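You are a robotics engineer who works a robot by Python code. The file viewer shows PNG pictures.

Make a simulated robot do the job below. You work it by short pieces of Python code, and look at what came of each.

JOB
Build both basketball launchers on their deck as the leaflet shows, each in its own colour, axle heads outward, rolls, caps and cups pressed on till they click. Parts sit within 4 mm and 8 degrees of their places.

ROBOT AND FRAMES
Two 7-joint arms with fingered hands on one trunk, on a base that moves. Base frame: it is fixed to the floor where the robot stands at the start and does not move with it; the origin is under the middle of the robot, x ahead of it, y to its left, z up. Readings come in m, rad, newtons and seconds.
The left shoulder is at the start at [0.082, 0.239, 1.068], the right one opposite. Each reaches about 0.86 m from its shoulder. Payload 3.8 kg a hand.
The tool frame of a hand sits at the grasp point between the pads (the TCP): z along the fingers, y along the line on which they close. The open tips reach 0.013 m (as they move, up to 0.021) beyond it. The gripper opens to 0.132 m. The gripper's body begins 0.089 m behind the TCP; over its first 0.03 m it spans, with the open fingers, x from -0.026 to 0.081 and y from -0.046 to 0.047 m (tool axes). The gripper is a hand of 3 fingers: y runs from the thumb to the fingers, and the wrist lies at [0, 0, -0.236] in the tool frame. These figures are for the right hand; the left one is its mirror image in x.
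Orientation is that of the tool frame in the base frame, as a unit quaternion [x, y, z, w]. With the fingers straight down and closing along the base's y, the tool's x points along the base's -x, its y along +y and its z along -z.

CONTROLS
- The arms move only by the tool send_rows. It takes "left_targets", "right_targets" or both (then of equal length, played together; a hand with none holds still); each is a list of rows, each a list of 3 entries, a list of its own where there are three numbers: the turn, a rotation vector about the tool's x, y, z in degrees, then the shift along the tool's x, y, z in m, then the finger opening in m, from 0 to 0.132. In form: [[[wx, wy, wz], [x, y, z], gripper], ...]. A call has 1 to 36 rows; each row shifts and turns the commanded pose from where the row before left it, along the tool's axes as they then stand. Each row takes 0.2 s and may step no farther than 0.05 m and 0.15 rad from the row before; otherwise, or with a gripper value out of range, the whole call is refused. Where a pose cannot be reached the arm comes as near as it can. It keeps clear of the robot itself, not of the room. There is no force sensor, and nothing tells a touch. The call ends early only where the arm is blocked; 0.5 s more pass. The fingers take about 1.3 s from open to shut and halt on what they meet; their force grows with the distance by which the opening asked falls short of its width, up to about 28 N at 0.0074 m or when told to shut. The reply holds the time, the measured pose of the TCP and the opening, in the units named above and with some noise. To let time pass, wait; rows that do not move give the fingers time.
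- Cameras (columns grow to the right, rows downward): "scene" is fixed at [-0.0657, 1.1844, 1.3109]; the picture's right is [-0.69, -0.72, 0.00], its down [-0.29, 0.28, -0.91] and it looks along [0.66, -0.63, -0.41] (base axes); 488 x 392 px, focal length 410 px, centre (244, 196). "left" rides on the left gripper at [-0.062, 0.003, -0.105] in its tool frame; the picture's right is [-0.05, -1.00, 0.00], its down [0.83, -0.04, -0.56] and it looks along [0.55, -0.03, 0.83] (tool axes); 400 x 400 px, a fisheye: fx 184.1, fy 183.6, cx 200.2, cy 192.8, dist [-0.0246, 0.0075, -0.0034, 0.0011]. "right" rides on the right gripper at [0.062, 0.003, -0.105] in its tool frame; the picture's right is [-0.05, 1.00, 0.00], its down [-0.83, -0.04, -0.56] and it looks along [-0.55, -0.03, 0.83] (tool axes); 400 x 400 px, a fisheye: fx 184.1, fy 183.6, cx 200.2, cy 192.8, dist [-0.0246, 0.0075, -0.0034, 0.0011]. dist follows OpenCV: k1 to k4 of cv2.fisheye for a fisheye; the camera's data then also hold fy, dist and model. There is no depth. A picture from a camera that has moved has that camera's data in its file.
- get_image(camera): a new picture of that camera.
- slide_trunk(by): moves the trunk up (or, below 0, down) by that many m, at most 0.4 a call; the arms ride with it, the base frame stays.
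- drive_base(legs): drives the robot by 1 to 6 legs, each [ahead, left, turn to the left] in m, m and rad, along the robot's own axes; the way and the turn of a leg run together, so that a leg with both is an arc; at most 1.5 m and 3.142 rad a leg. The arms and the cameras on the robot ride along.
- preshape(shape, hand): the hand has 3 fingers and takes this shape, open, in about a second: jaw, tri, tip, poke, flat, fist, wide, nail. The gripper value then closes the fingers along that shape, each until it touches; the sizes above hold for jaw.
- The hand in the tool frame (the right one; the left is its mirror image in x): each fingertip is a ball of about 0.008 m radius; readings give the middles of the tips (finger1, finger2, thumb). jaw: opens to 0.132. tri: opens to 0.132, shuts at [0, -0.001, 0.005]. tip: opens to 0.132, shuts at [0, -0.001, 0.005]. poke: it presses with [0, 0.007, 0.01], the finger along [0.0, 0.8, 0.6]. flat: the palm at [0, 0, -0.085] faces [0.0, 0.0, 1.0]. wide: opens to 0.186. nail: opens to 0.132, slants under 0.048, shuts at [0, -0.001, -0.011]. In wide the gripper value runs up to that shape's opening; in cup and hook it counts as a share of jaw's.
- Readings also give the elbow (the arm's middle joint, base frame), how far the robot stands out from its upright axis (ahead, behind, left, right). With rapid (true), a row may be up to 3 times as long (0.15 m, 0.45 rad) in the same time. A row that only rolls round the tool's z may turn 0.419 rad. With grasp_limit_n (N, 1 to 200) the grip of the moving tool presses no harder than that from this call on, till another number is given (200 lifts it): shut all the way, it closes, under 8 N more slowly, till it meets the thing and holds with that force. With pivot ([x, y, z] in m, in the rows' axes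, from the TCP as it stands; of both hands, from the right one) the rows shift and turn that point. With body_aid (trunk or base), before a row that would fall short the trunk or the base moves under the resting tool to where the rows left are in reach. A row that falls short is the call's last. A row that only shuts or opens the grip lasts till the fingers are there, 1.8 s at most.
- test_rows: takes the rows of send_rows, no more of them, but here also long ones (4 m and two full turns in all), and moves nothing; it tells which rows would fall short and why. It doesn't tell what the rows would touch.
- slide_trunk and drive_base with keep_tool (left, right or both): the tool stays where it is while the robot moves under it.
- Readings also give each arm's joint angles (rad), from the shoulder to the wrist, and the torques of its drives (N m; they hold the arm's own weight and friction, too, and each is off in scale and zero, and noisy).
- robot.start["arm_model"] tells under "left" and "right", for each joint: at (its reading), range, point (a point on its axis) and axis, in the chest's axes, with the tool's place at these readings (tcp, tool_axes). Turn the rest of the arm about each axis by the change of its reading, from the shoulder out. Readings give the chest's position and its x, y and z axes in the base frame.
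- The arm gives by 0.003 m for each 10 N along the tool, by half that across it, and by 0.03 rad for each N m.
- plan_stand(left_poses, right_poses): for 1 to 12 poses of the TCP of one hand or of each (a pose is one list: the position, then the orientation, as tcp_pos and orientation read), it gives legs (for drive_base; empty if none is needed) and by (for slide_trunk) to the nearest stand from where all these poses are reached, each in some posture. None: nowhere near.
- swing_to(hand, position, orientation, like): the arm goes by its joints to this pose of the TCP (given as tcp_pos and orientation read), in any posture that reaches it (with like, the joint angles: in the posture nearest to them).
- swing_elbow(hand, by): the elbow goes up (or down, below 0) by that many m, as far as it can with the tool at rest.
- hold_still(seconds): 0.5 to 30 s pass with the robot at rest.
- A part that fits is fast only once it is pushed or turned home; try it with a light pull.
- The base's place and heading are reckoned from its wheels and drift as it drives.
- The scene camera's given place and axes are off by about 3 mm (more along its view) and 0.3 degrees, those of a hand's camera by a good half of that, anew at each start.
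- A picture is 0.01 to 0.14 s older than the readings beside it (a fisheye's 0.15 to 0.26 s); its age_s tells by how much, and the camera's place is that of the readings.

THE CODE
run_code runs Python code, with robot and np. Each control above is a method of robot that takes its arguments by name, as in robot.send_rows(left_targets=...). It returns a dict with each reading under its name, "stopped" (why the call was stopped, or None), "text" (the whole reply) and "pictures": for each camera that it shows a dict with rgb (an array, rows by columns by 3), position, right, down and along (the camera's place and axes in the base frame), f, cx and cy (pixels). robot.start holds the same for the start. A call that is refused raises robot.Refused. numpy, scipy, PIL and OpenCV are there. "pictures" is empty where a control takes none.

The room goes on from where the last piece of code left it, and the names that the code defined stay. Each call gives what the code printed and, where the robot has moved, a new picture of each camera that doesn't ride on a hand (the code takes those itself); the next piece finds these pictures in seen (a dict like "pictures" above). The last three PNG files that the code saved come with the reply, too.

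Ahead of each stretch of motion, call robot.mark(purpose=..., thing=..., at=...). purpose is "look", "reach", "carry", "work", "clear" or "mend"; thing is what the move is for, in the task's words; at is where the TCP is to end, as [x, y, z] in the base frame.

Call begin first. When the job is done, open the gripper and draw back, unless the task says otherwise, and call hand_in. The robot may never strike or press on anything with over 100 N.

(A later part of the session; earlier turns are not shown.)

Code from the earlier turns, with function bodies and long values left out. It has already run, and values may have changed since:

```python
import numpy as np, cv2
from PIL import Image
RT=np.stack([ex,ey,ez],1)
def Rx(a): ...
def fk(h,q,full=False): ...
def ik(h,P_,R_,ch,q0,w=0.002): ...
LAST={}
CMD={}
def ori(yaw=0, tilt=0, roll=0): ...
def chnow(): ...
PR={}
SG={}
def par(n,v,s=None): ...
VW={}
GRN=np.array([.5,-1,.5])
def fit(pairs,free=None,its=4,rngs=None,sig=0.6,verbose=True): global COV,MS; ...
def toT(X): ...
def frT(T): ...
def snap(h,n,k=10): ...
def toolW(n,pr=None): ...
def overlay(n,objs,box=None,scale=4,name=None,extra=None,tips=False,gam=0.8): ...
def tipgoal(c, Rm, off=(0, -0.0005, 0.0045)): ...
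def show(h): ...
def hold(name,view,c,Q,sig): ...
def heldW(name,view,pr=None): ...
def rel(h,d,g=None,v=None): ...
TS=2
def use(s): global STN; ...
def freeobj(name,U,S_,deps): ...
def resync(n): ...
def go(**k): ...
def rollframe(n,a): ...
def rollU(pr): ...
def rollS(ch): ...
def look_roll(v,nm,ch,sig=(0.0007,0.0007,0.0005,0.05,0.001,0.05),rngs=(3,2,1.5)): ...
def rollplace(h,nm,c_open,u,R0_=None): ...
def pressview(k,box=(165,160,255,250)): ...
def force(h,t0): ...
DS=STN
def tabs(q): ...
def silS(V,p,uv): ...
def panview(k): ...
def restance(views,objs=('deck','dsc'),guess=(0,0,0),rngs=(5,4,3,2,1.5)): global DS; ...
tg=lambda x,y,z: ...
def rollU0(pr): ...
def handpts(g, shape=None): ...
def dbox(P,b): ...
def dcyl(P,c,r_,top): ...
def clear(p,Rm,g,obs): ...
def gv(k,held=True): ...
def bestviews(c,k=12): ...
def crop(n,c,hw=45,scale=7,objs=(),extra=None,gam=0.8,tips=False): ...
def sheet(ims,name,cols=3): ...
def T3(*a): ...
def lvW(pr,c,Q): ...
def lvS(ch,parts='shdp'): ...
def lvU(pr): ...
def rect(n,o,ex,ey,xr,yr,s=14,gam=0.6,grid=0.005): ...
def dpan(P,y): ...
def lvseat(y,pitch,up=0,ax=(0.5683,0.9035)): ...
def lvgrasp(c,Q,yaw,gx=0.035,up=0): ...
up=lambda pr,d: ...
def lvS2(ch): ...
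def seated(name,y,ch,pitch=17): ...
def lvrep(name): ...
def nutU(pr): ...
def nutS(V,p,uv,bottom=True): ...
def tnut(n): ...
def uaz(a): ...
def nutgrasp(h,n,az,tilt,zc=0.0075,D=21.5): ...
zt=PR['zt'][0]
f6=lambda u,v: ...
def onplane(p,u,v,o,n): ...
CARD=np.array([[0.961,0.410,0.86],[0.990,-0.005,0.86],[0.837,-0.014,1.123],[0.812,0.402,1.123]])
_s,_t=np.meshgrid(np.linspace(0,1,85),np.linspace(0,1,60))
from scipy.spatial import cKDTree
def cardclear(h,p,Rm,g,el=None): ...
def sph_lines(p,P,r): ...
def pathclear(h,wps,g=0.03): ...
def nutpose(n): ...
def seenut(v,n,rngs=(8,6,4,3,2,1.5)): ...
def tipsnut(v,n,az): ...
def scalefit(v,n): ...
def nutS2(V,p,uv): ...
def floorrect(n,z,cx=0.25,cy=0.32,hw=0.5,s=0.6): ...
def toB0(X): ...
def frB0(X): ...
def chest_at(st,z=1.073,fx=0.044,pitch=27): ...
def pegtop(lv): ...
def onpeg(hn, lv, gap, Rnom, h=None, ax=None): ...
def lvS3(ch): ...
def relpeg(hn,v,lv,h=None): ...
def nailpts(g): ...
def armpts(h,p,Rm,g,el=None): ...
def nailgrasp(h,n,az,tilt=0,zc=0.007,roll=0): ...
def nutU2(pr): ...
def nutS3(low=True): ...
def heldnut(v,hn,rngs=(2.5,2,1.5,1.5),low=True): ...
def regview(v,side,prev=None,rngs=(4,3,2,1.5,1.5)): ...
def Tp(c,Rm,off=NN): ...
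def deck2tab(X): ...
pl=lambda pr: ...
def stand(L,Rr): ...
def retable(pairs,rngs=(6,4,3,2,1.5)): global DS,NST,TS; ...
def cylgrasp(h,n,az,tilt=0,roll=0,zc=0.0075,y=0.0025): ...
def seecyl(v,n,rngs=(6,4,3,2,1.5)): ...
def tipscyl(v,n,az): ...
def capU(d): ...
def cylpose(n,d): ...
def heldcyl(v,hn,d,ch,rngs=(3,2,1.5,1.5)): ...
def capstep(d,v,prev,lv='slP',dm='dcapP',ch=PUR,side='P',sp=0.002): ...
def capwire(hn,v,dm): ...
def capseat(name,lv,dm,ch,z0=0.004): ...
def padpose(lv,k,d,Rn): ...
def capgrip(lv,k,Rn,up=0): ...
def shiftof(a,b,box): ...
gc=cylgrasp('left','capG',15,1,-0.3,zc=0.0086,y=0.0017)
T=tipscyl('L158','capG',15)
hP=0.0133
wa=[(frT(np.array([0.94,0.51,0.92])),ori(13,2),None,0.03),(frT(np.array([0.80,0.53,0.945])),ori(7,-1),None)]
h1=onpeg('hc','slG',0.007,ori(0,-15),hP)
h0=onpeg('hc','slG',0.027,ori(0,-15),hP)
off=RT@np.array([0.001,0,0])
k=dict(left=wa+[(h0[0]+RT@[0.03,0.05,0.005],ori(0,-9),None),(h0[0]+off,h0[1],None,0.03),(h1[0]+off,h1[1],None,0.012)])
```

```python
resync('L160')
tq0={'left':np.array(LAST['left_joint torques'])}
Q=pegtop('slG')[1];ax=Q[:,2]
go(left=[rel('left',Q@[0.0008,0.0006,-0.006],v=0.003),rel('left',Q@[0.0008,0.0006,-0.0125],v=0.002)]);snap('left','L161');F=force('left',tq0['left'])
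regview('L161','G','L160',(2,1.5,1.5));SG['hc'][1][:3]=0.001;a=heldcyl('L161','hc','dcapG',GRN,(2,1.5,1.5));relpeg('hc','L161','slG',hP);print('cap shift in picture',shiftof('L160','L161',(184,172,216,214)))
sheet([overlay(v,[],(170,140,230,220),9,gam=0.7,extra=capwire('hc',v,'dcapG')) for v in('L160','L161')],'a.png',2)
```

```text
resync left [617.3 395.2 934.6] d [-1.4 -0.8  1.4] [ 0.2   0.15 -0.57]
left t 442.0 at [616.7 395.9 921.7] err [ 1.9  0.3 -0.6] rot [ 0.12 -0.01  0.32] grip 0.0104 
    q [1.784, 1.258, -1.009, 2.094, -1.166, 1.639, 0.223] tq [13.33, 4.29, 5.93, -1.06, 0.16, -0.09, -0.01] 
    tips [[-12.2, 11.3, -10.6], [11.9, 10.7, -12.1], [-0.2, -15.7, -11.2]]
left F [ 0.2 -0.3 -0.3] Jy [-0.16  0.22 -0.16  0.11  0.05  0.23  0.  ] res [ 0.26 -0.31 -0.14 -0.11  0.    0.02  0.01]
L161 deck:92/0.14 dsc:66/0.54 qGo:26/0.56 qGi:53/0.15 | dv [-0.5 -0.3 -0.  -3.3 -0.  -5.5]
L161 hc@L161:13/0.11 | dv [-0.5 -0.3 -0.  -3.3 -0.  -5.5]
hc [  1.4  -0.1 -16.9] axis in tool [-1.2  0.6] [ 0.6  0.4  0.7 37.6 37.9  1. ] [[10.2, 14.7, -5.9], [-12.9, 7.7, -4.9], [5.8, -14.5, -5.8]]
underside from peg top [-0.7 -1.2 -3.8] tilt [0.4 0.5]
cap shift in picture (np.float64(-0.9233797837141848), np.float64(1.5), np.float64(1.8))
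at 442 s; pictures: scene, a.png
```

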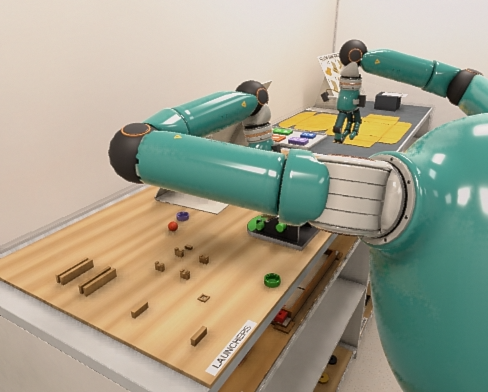

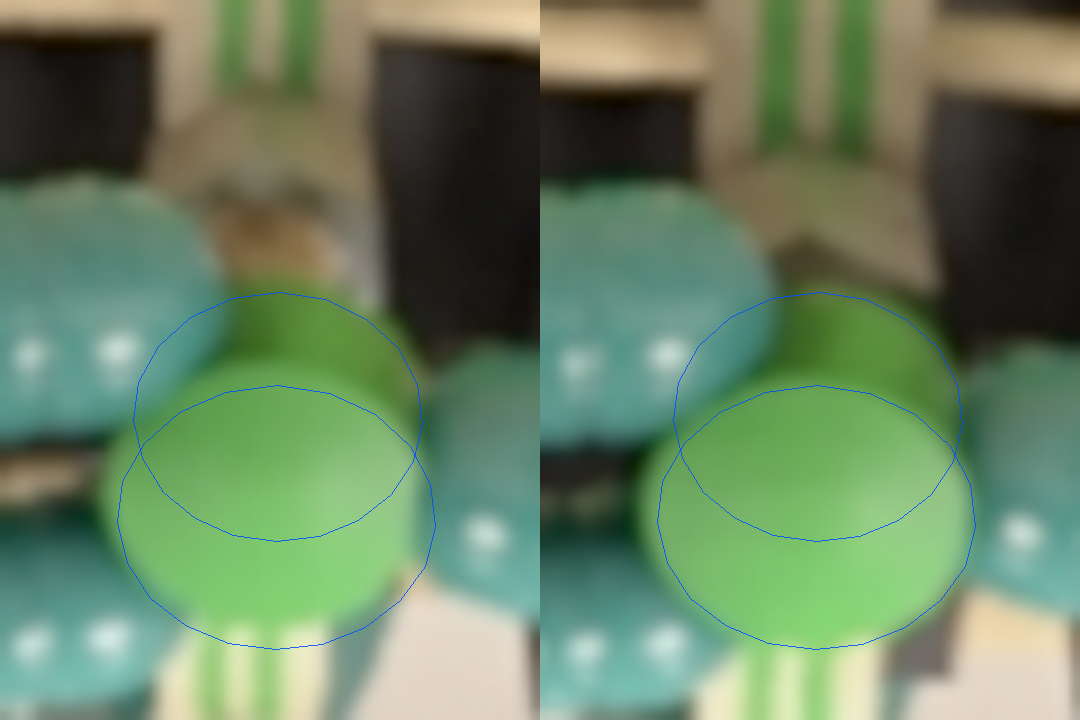

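```python
a=capstep([0.0002,0.0002,-0.0035],'L162','L161','slG','dcapG',GRN,'G',0.0018);print(shiftof('L161','L162',(186,176,214,188)))
sheet([overlay(v,[],(170,140,230,220),9,gam=0.7,extra=capwire('hc',v,'dcapG')) for v in('L161','L162')],'a.png',2)
```

```text
left F [-0.3 -0.3 -0.9] Jy [-0.16  0.22 -0.17  0.11  0.05  0.23  0.  ] res [-0.02 -0.32  0.05 -0.12 -0.    0.03 -0.02]
L162 deck:91/0.15 dsc:70/0.50 qGo:29/0.59 qGi:57/0.14 | dv [-0.7 -0.5  0.3 -2.5 -0.8 -6. ]
L162 hc@L162:11/0.16 | dv [-0.7 -0.5  0.3 -2.5 -0.8 -6. ]
hc [  1.4  -0.  -16.8] axis in tool [-1.3  0.6] [ 0.6  0.4  0.7 38.  38.   1. ] [[10.3, 14.6, -5.8], [-12.8, 7.6, -4.9], [5.8, -14.6, -5.8]]
underside from peg top [-1.2 -1.2 -7.5] tilt [0.5 0.4]
F axial -1.0
(np.float64(-0.9962531250196143), np.float64(0.0), np.float64(0.1))
at 443 s; pictures: scene, a.png
```

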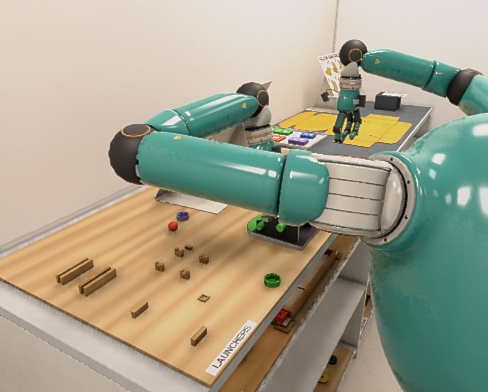

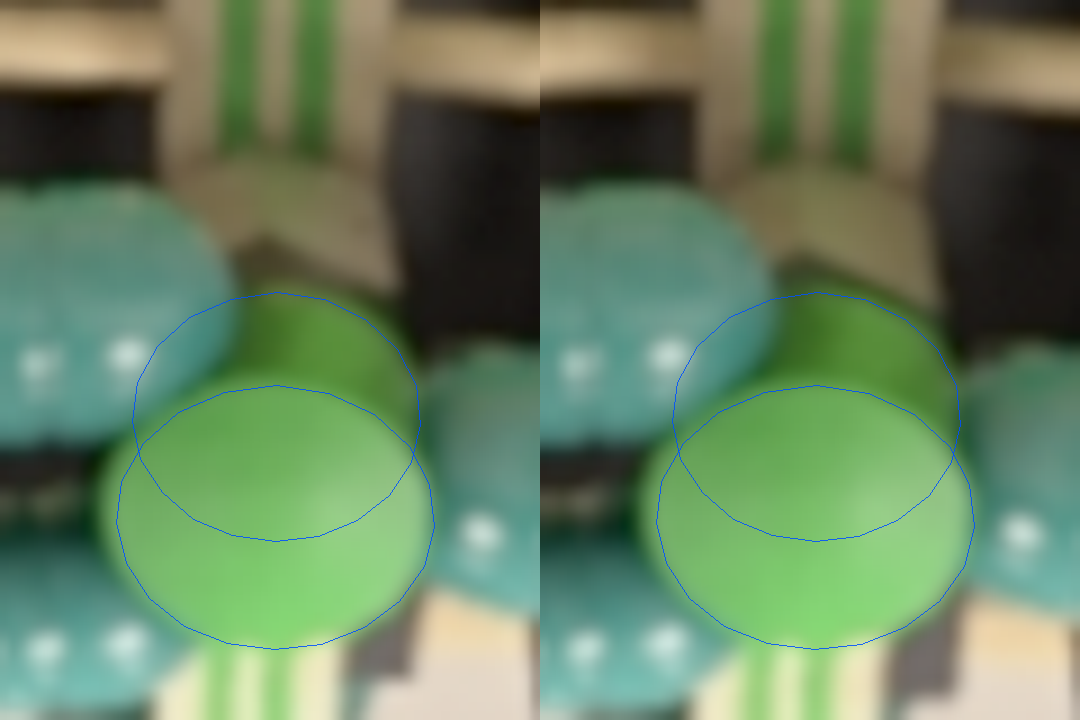

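```python
resync('L162')
robot.mark(purpose='work',thing='green cap',at=(CMD['left'][0]+RT@(ax*0.008)).tolist())
go(grip={'left':0.023},rest=0,quiet=True)
go(left=[rel('left',ax*0.0155,None,0.008)],quiet=True);snap('left','L163');regview('L163','G','L162',(2,1.5,1.5))
fit([('L163','slGn')],free=lambda n:n=='slG',its=2,rngs=[2,1.5]);lvrep('slG')
capseat('kG','slG','dcapG',GRN,0.0036);fit([('L163','kG')],free=lambda n:n=='kG',its=4,rngs=[3,2,1.5,1.5]);print(np.round(PR['kG']*1000,1))
resync('L163');w=padpose('slG','kG',-0.003,CMD['left'][1]);d=(toT(w[0])-toT(CMD['left'][0]))@Q;print(np.round(d*1000,1))
im0=crop('L163',pegtop('slG')[0],40,9,['kG'],gam=0.7);im0.save('a.png')
if PR['kG'][2]<0.0055 and np.abs(d).max()<0.004:
    go(left=[(w[0],w[1],0.0,0.002)],rest=1,grasp_limit_n=5,quiet=True)
    tq0={'left':np.array(LAST['left_joint torques'])};p0=toT(np.array(LAST['left_tcp_pos']))
    for i,d in enumerate((0.0145,0.003)):
        go(left=[rel('left',-ax*d,v=0.003)],quiet=True);F=force('left',tq0['left']);print(i,'moved',np.round((toT(np.array(LAST['left_tcp_pos']))-p0)@Q*1000,1),'F',np.round(F@Q,1),np.round(np.array(LAST['left_fingertips'])*1000,1).tolist())
        if F@ax<-16 or np.abs(F@Q)[:2].max()>6: break
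    tot=0.0145+0.003*i
    go(left=[rel('left',ax*(tot-0.003),None,0.006),rel('left',ax*(tot+0.001),0.024,0.002)],rest=2);snap('left','L164');regview('L164','G','L163',(3,2,1.5))
    SG['slG'][0][:]=PR['slG'];fit([('L164','slGn')],free=lambda n:n=='slG',its=3,rngs=[2.5,1.5,1.5]);lvrep('slG')
    fit([('L164','kG')],free=lambda n:n=='kG',its=4,rngs=[3,2,1.5,1.5]);print(np.round(PR['kG']*1000,1))
    sheet([im0,crop('L164',pegtop('slG')[0],40,9,['kG'],gam=0.7)],'a.png',2)
```

```text
resync left [613.8 395.4 918.3] d [-0.3 -0.4 -0.5] [-0.04 -0.    0.04]
L163 deck:101/0.19 dsc:69/0.53 qGo:24/0.35 qGi:46/0.20 | dv [-0.2 -0.4  1.  -1.6  0.1 -5.9]
L163 slGn:60/0.31 | dv [-0.2 -0.4  1.  -1.6  0.1 -5.9]
slG axle pt [0.5694 0.3958 0.9034] angles [-0.7 15.4 -0. ] peg top [0.6163 0.3961 0.9291] dish [0.5272 0.396  0.9227]
L163 kG:16/0.19 | dv [-0.2 -0.4  1.  -1.6  0.1 -5.9]
[ 0.1 -0.4  4.5]
resync left [618.6 396.  932.4] d [ 0.7  0.4 -0.9] [ 0.02  0.   -0.05]
[-0.9  0.1  0.4]
left F [ -3.   -1.8 -18.2] Jy [-0.15  0.22 -0.16  0.11  0.05  0.23  0.  ] res [-0.27  0.12  0.07 -0.17  0.03 -0.01 -0.03]
0 moved [ 0.5  0.3 -6.1] F [  1.9  -1.6 -18.4] [[-11.9, 3.0, -13.0], [11.6, 4.6, -13.2], [0.2, -5.8, -13.9]]
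left t 450.4 at [618.3 396.3 935.1] err [0.2 0.2 1.1] rot [-0.14  0.04  0.25] grip 0.0229 
    q [1.791, 1.267, -0.984, 2.075, -1.134, 1.66, 0.209] tq [12.76, 3.93, 5.92, -0.97, 0.26, -0.09, 0.01] 
    tips [[-12.2, 19.3, -10.9], [12.1, 19.7, -12.2], [-0.3, -21.5, -11.9]]
L164 deck:100/0.24 dsc:70/0.47 qGo:27/0.33 qGi:47/0.14 | dv [ 0.1 -0.4  0.2 -1.4 -0.2 -6.1]
L164 slGn:62/0.33 | dv [ 0.1 -0.4  0.2 -1.4 -0.2 -6.1]
slG axle pt [0.5692 0.3953 0.9036] angles [-0.7 15.4 -0.3] peg top [0.6161 0.3954 0.9292] dish [0.5269 0.3958 0.923 ]
L164 kG:12/0.26 | dv [ 0.1 -0.4  0.2 -1.4 -0.2 -6.1]
[ 0.2 -0.2  4.4]
at 450 s; pictures: scene, a.png
```

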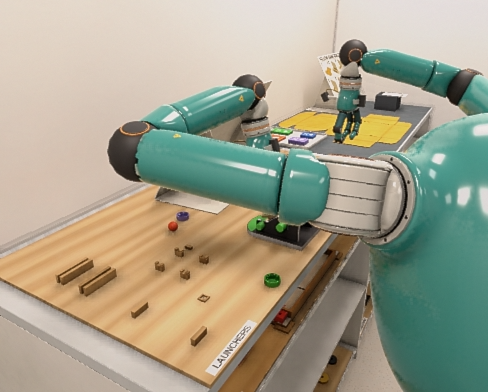

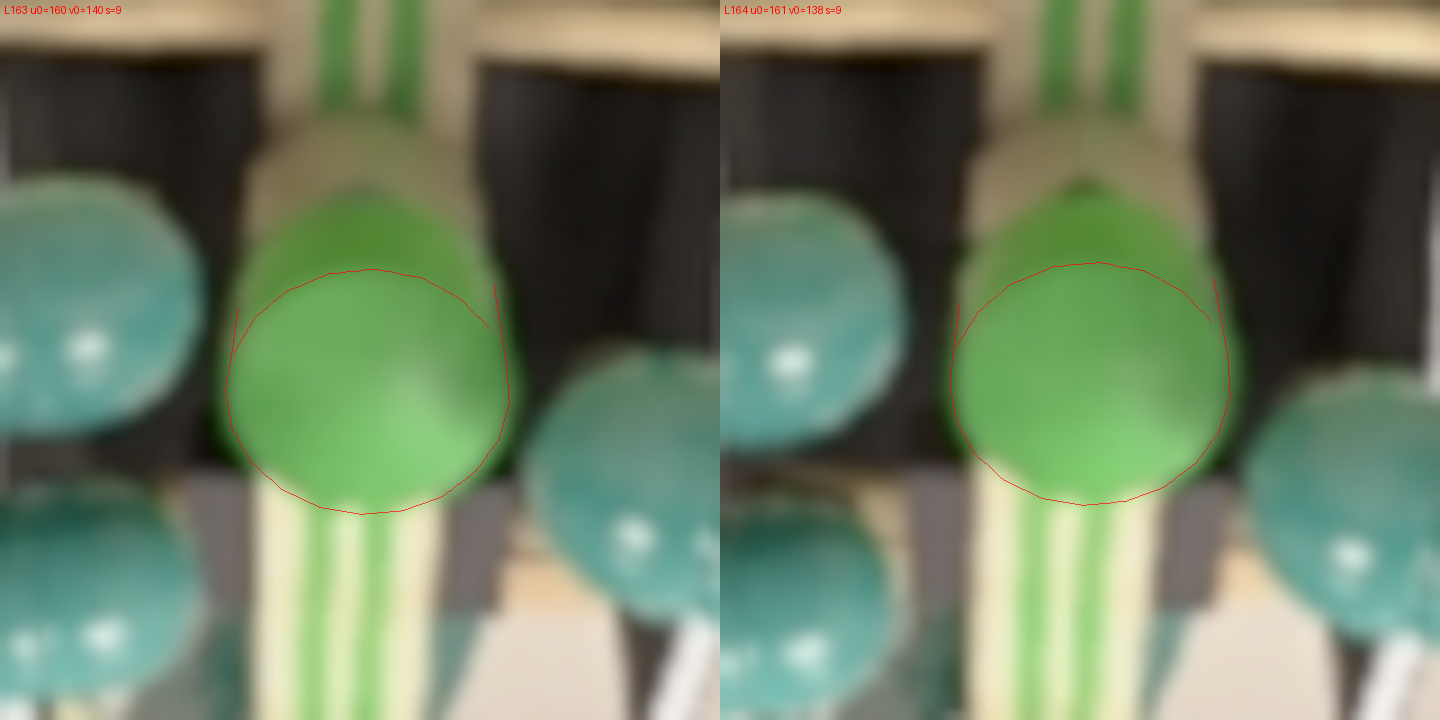

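```python
resync('L164')
w=capgrip('slG','kG',CMD['left'][1])
robot.mark(purpose='work',thing='green cap',at=w[0].tolist())
go(left=[(w[0],w[1],None,0.006)],grip={'left':0.0},grasp_limit_n=5,rest=1,quiet=True);snap('left','L165',5)
go(left=[rel('left',ax*0.0055,v=0.002)]);snap('left','L166')
for v,pv_ in(('L165','L164'),('L166','L165')):
    regview(v,'G',pv_,(2,1.5,1.5));par('tmpl',PR['slG'],[0.002,0.002,0.005,0.02,0.05,0.02]);freeobj('tmpl',lvU,lvS3(GRN),['lvd']);fit([(v,'tmpl')],free=lambda n:n=='tmpl',its=4,rngs=[4,3,2,1.5]);lvrep('tmpl');print(np.round(toolW(v)[0],4))
a_,b_='L165','L166'
print('cap top',shiftof(a_,b_,(188,176,212,186)),'nuts',shiftof(a_,b_,(190,154,216,168)),'tip',shiftof(a_,b_,(184,112,218,130)),'bar',shiftof(a_,b_,(160,136,182,152)),'dish',shiftof(a_,b_,(176,230,216,262)))
sheet([overlay(v,[],(165,115,235,235),8,gam=0.6) for v in(a_,b_)],'a.png',2)
```

```text
resync left [618.1 396.4 934.7] d [-0.   0.3  0.7] [-0.23  0.03 -0.06]
left t 454.6 at [616.4 393.  924.1] err [ 1.1 -1.5  0. ] rot [-0.14 -0.03  0.38] grip 0.0132 
    q [1.773, 1.255, -0.993, 2.087, -1.159, 1.641, 0.22] tq [13.13, 4.5, 6.03, -0.95, 0.28, -0.1, 0.02] 
    tips [[-12.5, 14.6, -11.0], [11.9, 14.7, -10.7], [0.0, -15.6, -12.0]]
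L165 deck:96/0.22 dsc:70/0.59 qGo:26/0.55 qGi:55/0.18 | dv [ 0.1 -0.3  0.5 -3.3 -0.6 -6.2]
L165 tmpl:61/0.21 | dv [ 0.1 -0.3  0.5 -3.3 -0.6 -6.2]
tmpl axle pt [0.5705 0.3956 0.9049] angles [-0.7 14.2  0.1] peg top [0.6169 0.396  0.9315] dish [0.5279 0.3958 0.9234]
[0.6132 0.3936 0.9189]
L166 deck:95/0.19 dsc:67/0.48 qGo:26/0.46 qGi:53/0.21 | dv [-0.5  0.1  0.  -2.9  1.2 -4.3]
L166 tmpl:61/0.33 | dv [-0.5  0.1  0.  -2.9  1.2 -4.3]
tmpl axle pt [0.5715 0.3947 0.909 ] angles [-0.8 14.7  0.2] peg top [0.6181 0.3953 0.9353] dish [0.529  0.3948 0.9279]
[0.6144 0.3937 0.9236]
cap top (np.float64(-0.9834993087111741), np.float64(-0.25), np.float64(0.2)) nuts (np.float64(-0.9868842756400807), np.float64(1.25), np.float64(0.2)) tip (np.float64(-0.9952876476363938), np.float64(1.25), np.float64(-0.2)) bar (np.float64(-0.9972743146163214), np.float64(-0.25), np.float64(-2.3)) dish (np.float64(-0.9647321592742171), np.float64(1.0), np.float64(-0.3))
at 455 s; pictures: scene, a.png
```

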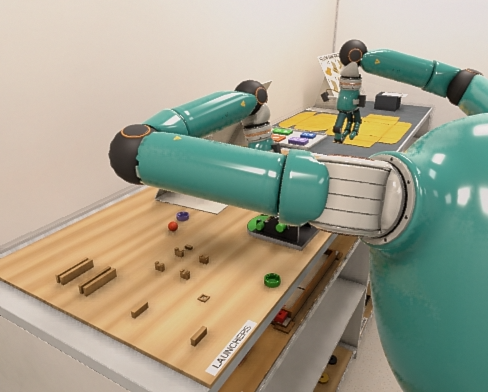

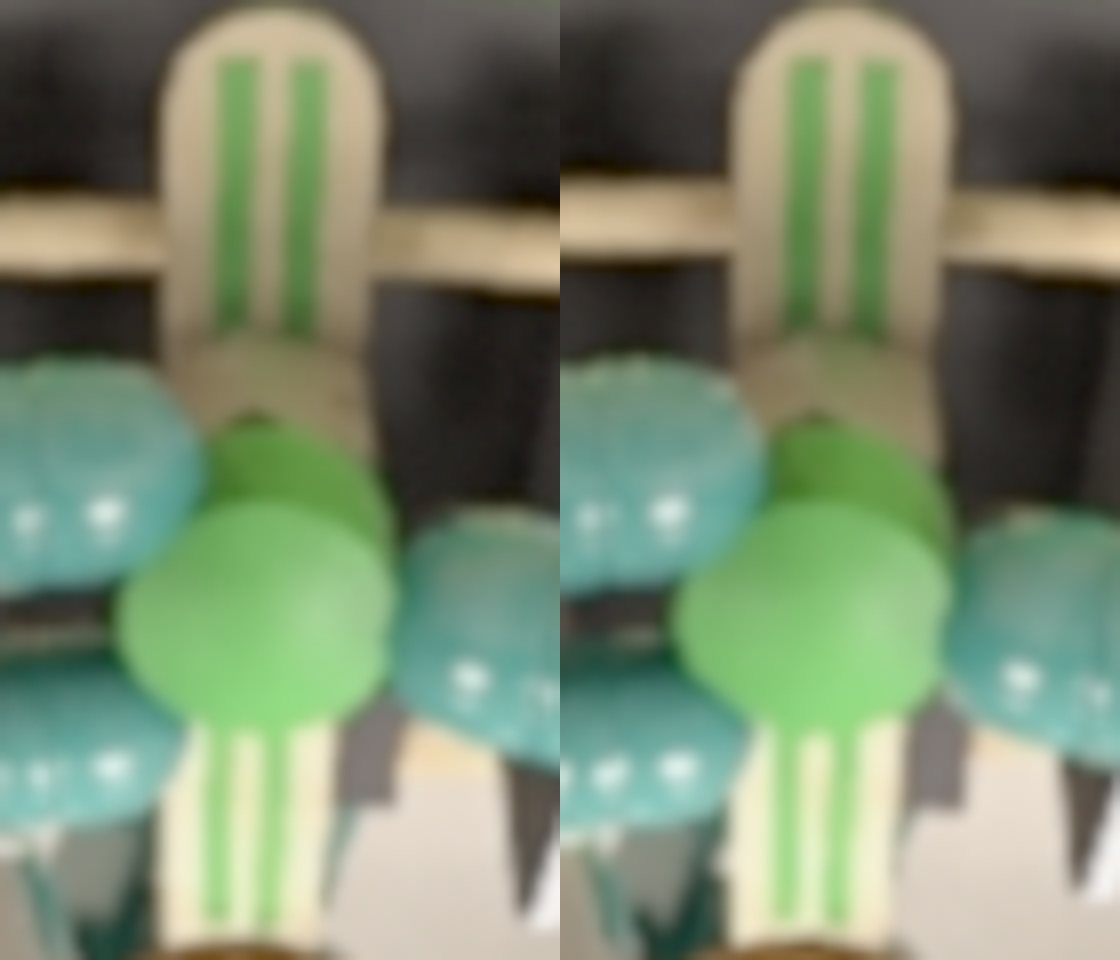

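```python
go(left=[rel('left',-ax*0.006+[-0.0005,0.0007,0],v=0.003)],rest=1,quiet=True)
robot.mark(purpose='clear',thing='green cap',at=(CMD['left'][0]+[0.01,0,0.03]).tolist())
go(grip={'left':0.024},rest=0,quiet=True)
go(left=[rel('left',ax*0.03,0.03,0.012)],rest=2,quiet=True);snap('left','L167',5);regview('L167','G','L164',(3,2,1.5))
SG['slG'][1][:]=[0.002,0.002,0.001,0.01,0.015,0.02];fit([('L167','slGn')],free=lambda n:n=='slG',its=4,rngs=[3,2.5,1.5,1.5]);lvrep('slG')
overlay('L167',['slGn','kG','qGo','qGi'],(110,60,290,260),4,'a.png',gam=0.7)
use(TS)
def armsegs(h,p,Rm,q0=None):
    ch=chnow();q,e,an,el=ik(h,p,Rm,ch,np.array(LAST[h+'_joint angles']) if q0 is None else q0,w=0.002);pts=fk(h,q,True)[2];W=[toT(ch[0]+ch[1]@x) for x in pts]
    sh=W[1];P,r=armpts(h,p,Rm,0.03,el);U=sh+np.linspace(0,1,10)[:,None]*(el-sh)
    return np.vstack([P,U]),np.r_[r,[0.062]*10],q,e,el
for yaw in(90,120,150):
  gR=cylgrasp('right','cupG',yaw-180,zc=0.0093,y=0.0015)
  for park in((0.828,0.47,0.92),(0.80,0.62,0.95),(0.82,0.70,0.95)):
    A,ra,qa,ea,ela=armsegs('left',frT(np.array(park)),ori(70));B,rb,qb,eb,elb=armsegs('right',*gR)
    D=np.linalg.norm(A[:,None]-B[None],axis=2)-ra[:,None]-rb[None];i,j=np.unravel_index(D.argmin(),D.shape);print(yaw,park,'gap %.3f'%D.min(),i,j,np.round(ela,2),np.round(elb,2),np.round(qb,2),round(eb,4))
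```

```text
L167 deck:107/0.18 dsc:67/0.53 qGo:34/0.32 qGi:46/0.17 | dv [-0.5 -0.6  0.1  0.1  0.2 -7.2]
L167 slGn:61/0.27 | dv [-0.5 -0.6  0.1  0.1  0.2 -7.2]
slG axle pt [0.5693 0.3957 0.9035] angles [-0.7 15.1  0.4] peg top [0.6161 0.3963 0.9294] dish [0.527  0.3956 0.9227]
90 (0.828, 0.47, 0.92) gap -0.028 82 63 [0.7  0.74 1.12] [0.48 0.29 1.09] [ 2.21 -0.21 -1.24  1.38 -1.58  1.6   1.52] 0.0
90 (0.8, 0.62, 0.95) gap 0.010 81 63 [0.61 0.85 1.17] [0.48 0.29 1.09] [ 2.21 -0.21 -1.24  1.38 -1.58  1.6   1.52] 0.0
90 (0.82, 0.7, 0.95) gap 0.017 80 63 [0.58 0.87 1.18] [0.48 0.29 1.09] [ 2.21 -0.21 -1.24  1.38 -1.58  1.6   1.52] 0.0
120 (0.828, 0.47, 0.92) gap -0.029 82 63 [0.7  0.74 1.12] [0.48 0.29 1.09] [ 2.21 -0.21 -1.24  1.38 -1.58  1.6   0.99] 0.0
120 (0.8, 0.62, 0.95) gap 0.009 81 63 [0.61 0.85 1.17] [0.48 0.29 1.09] [ 2.21 -0.21 -1.24  1.38 -1.58  1.6   0.99] 0.0
120 (0.82, 0.7, 0.95) gap 0.016 80 63 [0.58 0.87 1.18] [0.48 0.29 1.09] [ 2.21 -0.21 -1.24  1.38 -1.58  1.6   0.99] 0.0
150 (0.828, 0.47, 0.92) gap -0.030 82 63 [0.7  0.74 1.12] [0.48 0.29 1.09] [ 2.21 -0.21 -1.24  1.38 -1.57  1.6   0.47] 0.0
150 (0.8, 0.62, 0.95) gap 0.009 81 63 [0.61 0.85 1.17] [0.48 0.29 1.09] [ 2.21 -0.21 -1.24  1.38 -1.57  1.6   0.47] 0.0
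150 (0.82, 0.7, 0.95) gap 0.015 80 63 [0.58 0.87 1.18] [0.48 0.29 1.09] [ 2.21 -0.21 -1.24  1.38 -1.57  1.6   0.47] 0.0
at 458 s; pictures: scene, a.png
```

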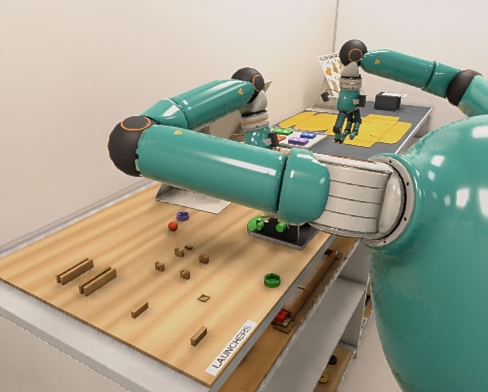

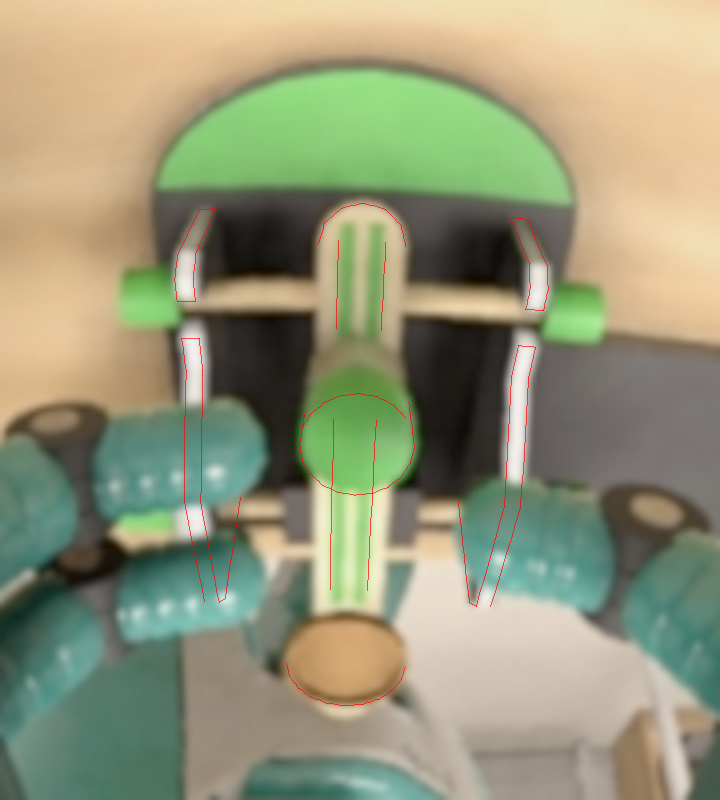

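```python
use(TS)
CARD[0][1]=0.4145;CARD[3][1]=0.407
CP=((CARD[0]*(1-_s[...,None])+CARD[1]*_s[...,None])*(1-_t[...,None])+(CARD[3]*(1-_s[...,None])+CARD[2]*_s[...,None])*_t[...,None]).reshape(-1,3);CT=cKDTree(CP)
def cupgrasp(h,n,lean=(0,0),zc=0.0093):
    Rm=ori(90,lean[0],lean[1])@Rx(1.3);return tipgoal(np.r_[PR[n][:2],zt+zc],Rm,[0,0.001,-0.0114]),Rm
gu=cupgrasp('left','cupP',(0,-1));T=np.array([[-0.012,0.02,-0.011],[0.012,0.02,-0.011],[0,-0.021,-0.012]]);print(np.round(toT(gu[0]+T@gu[1].T),4))
k=dict(left=[(frT(np.array([0.65,0.43,0.962])),ori(15,-10),None,0.03),(gu[0]+RT@[-0.03,0.04,0.066],ori(80,0,-2),0.038),(gu[0]+[0,0,0.021],gu[1],0.038,0.016)]);pathclear('left',k['left'],0.038);print(cardclear('left',*gu,0.038))
robot.mark(purpose='reach',thing='purple cup',at=gu[0].tolist())
if go(test=True,**k):
    go(**k);snap('left','L168');seecyl('L168','cupP');print(tipscyl('L168','cupP',0))
    crop('L168',np.r_[PR['cupP'],0.87],100,5,['cupP'],tips=True).save('a.png')
```

```text
[[0.8092 0.4747 0.8679]
 [0.8092 0.4507 0.8683]
 [0.8502 0.4627 0.8701]]
left card clearance/part/elbow z [(84.0, 62, 1.121), (52.1, 59, 1.138), (13.6, 63, 1.114)]
(np.float64(13.0), 63, 64)
19 rows: ['every row is in reach']
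left t 462.3 at [828.4 462.8 877. ] err [-1.1  0.3 -1.6] rot [ 0.15 -0.05  0.75] grip 0.0364 
    q [1.726, 1.401, -1.145, 1.705, -1.491, 1.555, 1.258] tq [13.95, 5.72, 6.39, -0.64, -0.03, -0.07, 0.03] 
    tips [[-11.5, 27.6, -9.1], [12.0, 26.1, -9.8], [-0.1, -27.8, -12.1]]
L168 cupP:46/0.46 | dv [0. 0. 0. 0. 0. 0.]
cupP [0.8275 0.4619]
[[-27.   12.3  26. ]
 [-25.2 -11.1  27. ]
 [ 28.5   1.7  30.4]]
at 462 s; pictures: scene, a.png
```

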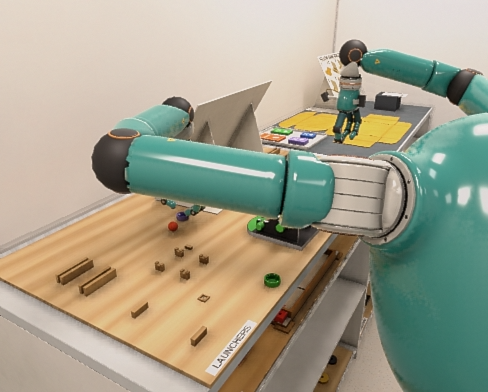

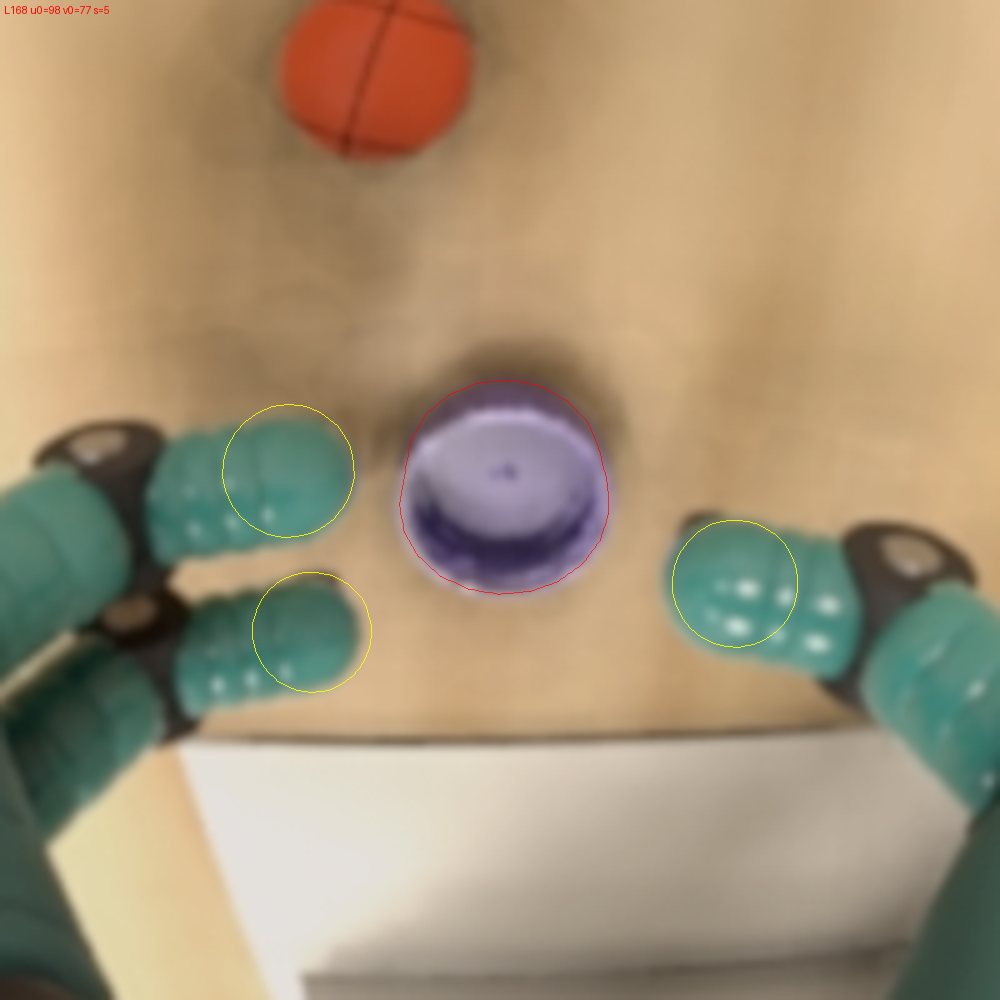

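```python
par('dcup',[0.0148,0.0116],0.001)
fit([('L168','cupP'),('L114','cupP'),('S143','cupP'),('S100','cupP'),('S143','cupG'),('S100','cupG'),('R50','cupG')][:6],free=lambda n:n in('dcup','cupP','v_L114'),its=3,rngs=[2,1.5,1.5]);print(PR['dcup'])
seecyl('L168','cupP',(2,1.5));resync('L168')
def cupgrasp(h,n,lean=(0,0),zc=0.0093):
    Rm=ori(90,lean[0],lean[1])@Rx(-1.5);return tipgoal(np.r_[PR[n][:2],zt+zc],Rm,[0,0.001,-0.0114]),Rm
gu=cupgrasp('left','cupP',(0,0),0.0093);print(cardclear('left',*gu,0.038,toT(LAST['left_elbow'])))
gu=cupgrasp('left','cupP',(0,-0.7),0.0093)
go(left=[(gu[0]+[0,0,0.008],gu[1],None,0.008),(gu[0],gu[1],0.034,0.004)]);snap('left','L169');seecyl('L169','cupP',(3,2,1.5));T=tipscyl('L169','cupP',0);print(T)
crop('L169',np.r_[PR['cupP'],0.87],50,8,['cupP'],tips=True,gam=0.7).save('a.png')
```

```text
L168 cupP:44/0.24 | dv [0. 0. 0. 0. 0. 0.]
L114 cupP:40/0.19 | dv [-0.2  0.2 -0.4  0.1  0.2 -0. ]
S143 cupP:22/0.23 cupG:24/0.24 | dv [0. 0. 0. 0. 0. 0.]
S100 cupP:22/0.23 cupG:24/0.25 | dv [0. 0. 0. 0. 0. 0.]
[0.0154 0.0109]
L168 cupP:44/0.15 | dv [0. 0. 0. 0. 0. 0.]
cupP [0.8276 0.4615]
resync left [828.5 463.  877.3] d [-1.   0.5 -1.3] [0.21 0.01 0.71]
(np.float64(7.8), 63, 79)
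left t 463.8 at [829.3 461.  858.9] err [ 1.  -0.3  1.4] rot [-0.18 -0.15 -0.13] grip 0.0353 
    q [1.752, 1.393, -1.211, 1.665, -1.449, 1.522, 1.211] tq [13.41, 5.95, 6.78, -0.67, 0.09, -0.03, 0.03] 
    tips [[-12.0, 25.6, -10.5], [11.0, 24.8, -9.8], [0.4, -27.4, -11.1]]
L169 cupP:48/0.28 | dv [0. 0. 0. 0. 0. 0.]
cupP [0.8275 0.4605]
[[-24.2  12.6  10. ]
 [-23.5 -10.4   9.6]
 [ 28.8   0.1   9.5]]
at 464 s; pictures: scene, a.png
```

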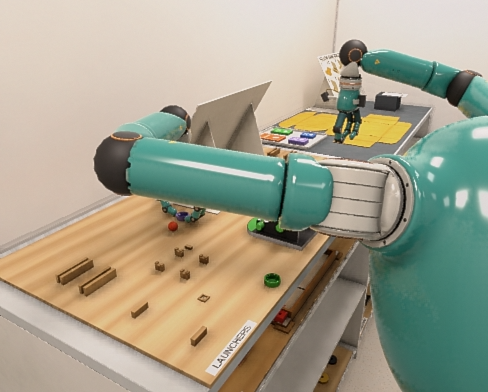

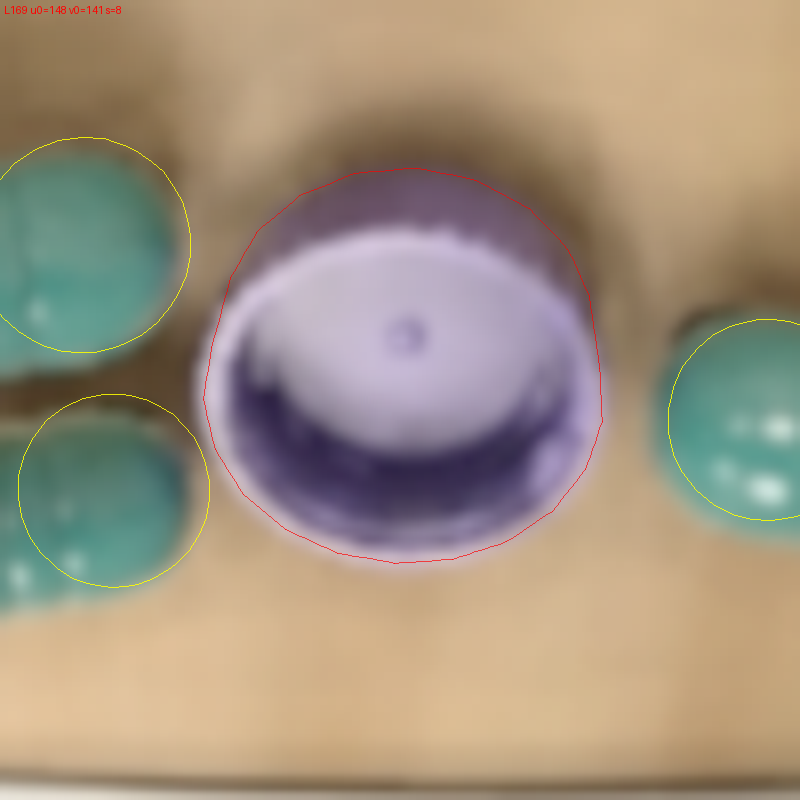

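```python
import inspect
snap('left','L170')
print(tipscyl('L170','cupP',0))
show('left')
im=crop('L170',np.r_[PR['cupP'],zt+0.005],hw=60,scale=7,objs=['cupP'],tips=True)
im2=crop('L170',np.r_[PR['cupP'],zt+0.005],hw=60,scale=7)
sheet([im,im2],'a.png',2)
Image.fromarray(VW['L170']['p']['rgb']).resize((800,800)).save('b.png')
s=robot.get_image(camera='scene')['pictures']['scene']['rgb'];Image.fromarray(s).resize((976,784),Image.LANCZOS).save('c.png')
```

```text
[[-24.2  12.6  10. ]
 [-23.5 -10.4   9.6]
 [ 28.8   0.1   9.5]]
left t 463.8 at [829.3 461.  858.9] err [ 1.  -0.3  1.4] rot [-0.18 -0.15 -0.13] grip 0.0353 
    q [1.752, 1.393, -1.211, 1.665, -1.449, 1.522, 1.211] tq [13.41, 5.95, 6.78, -0.67, 0.09, -0.03, 0.03] 
    tips [[-12.0, 25.6, -10.5], [11.0, 24.8, -9.8], [0.4, -27.4, -11.1]]
at 464 s; pictures: a.png, b.png, c.png
```

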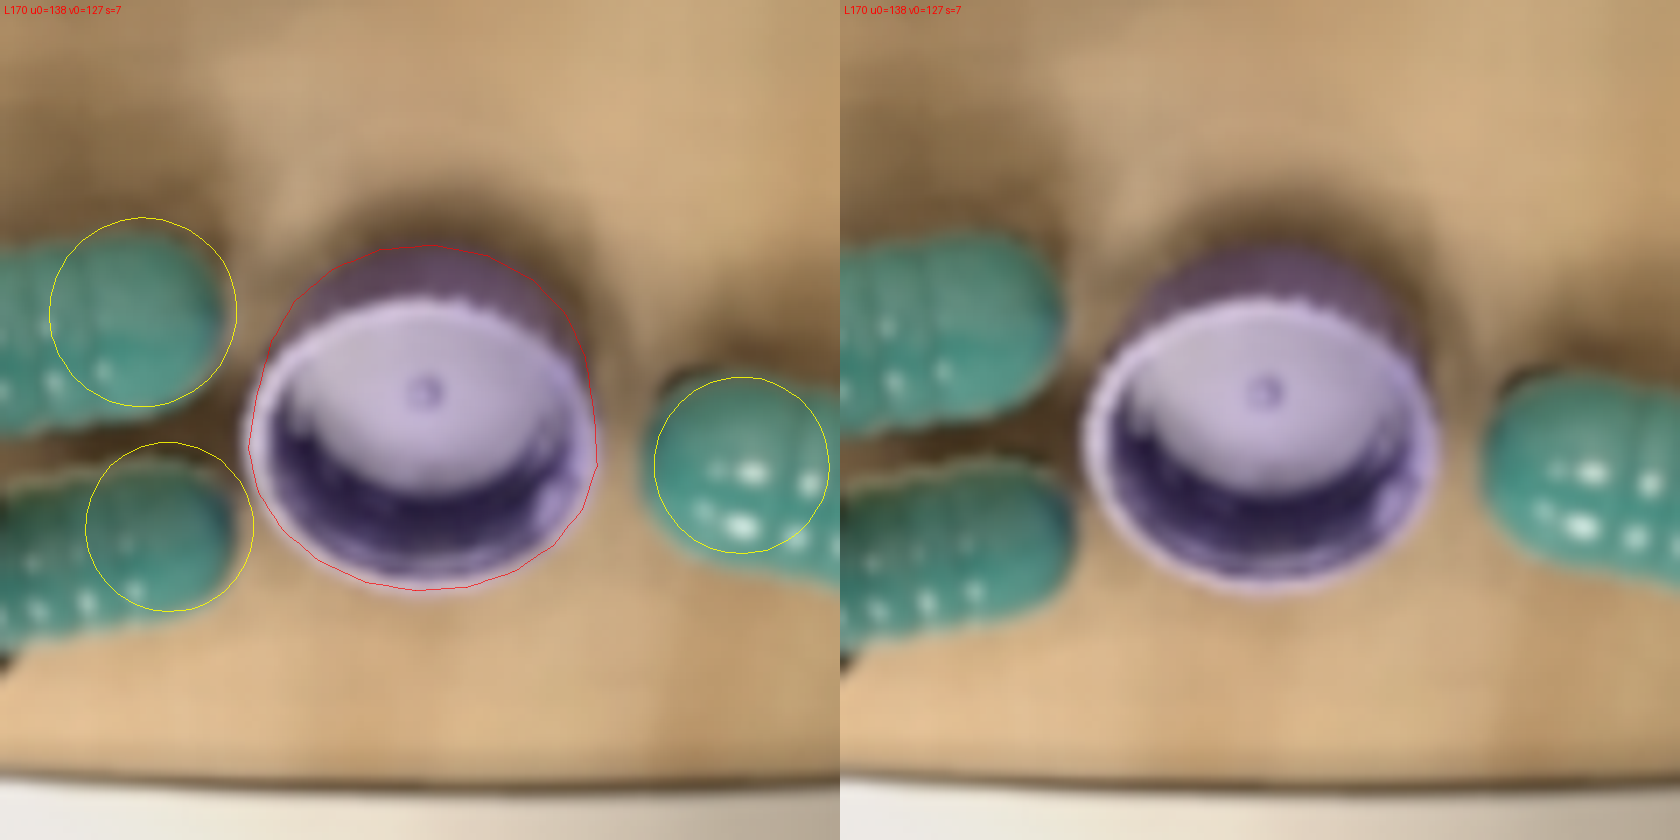

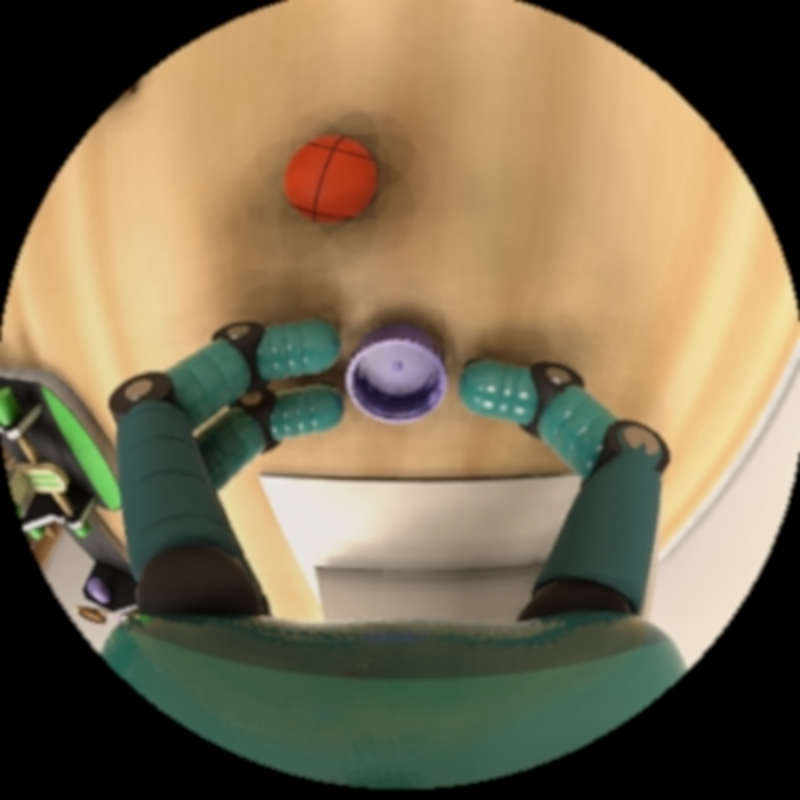

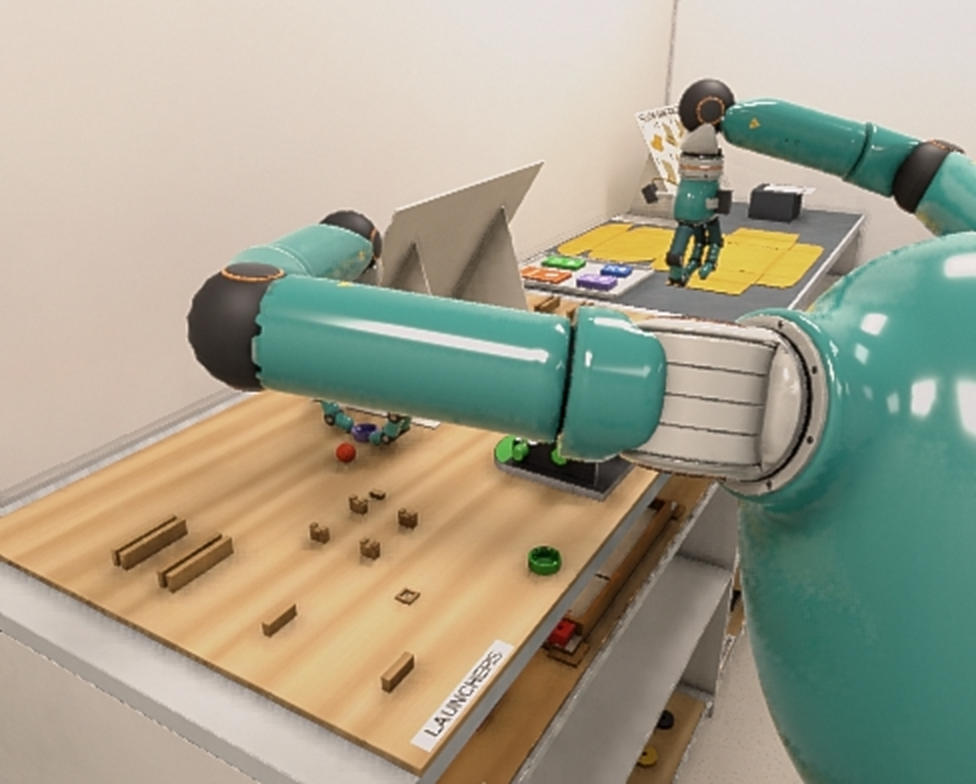

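```python
robot.mark(purpose='reach',thing='purple cup',at=(CMD['left'][0]+RT@[-0.001,0,-0.0013]).tolist())
go(left=[rel('left',[-0.001,-0.0003,-0.0014])],grip={'left':0.0},rest=2,grasp_limit_n=5)
snap('left','L171')
print(tipscyl('L171','cupP',0))
seecyl('L171','cupP',rngs=(3,2,1.5))
print(tipscyl('L171','cupP',0))
im=crop('L171',np.r_[PR['cupP'],zt+0.005],hw=60,scale=7,objs=['cupP'],tips=True)
im2=crop('L171',np.r_[PR['cupP'],zt+0.005],hw=60,scale=7)
sheet([im,im2],'a.png',2)
```

```text
left t 465.3 at [828.9 460.6 857.6] err [ 1.6 -0.4  1.5] rot [-0.18 -0.15 -0.13] grip 0.022 
    q [1.751, 1.391, -1.213, 1.669, -1.45, 1.52, 1.215] tq [13.64, 5.4, 6.42, -0.75, 0.07, 0.0, -0.01] 
    tips [[-12.3, 17.9, -11.6], [12.2, 17.7, -10.4], [-0.1, -23.2, -11.9]]
[[-16.5  12.7   9.9]
 [-16.4 -11.8   9.1]
 [ 24.5   0.4   9.4]]
L171 cupP:25/0.20 | dv [0. 0. 0. 0. 0. 0.]
cupP [0.8294 0.4605]
[[-18.4  12.8   9.9]
 [-18.3 -11.7   9.1]
 [ 22.6   0.5   9.4]]
at 465 s; pictures: scene, a.png
```

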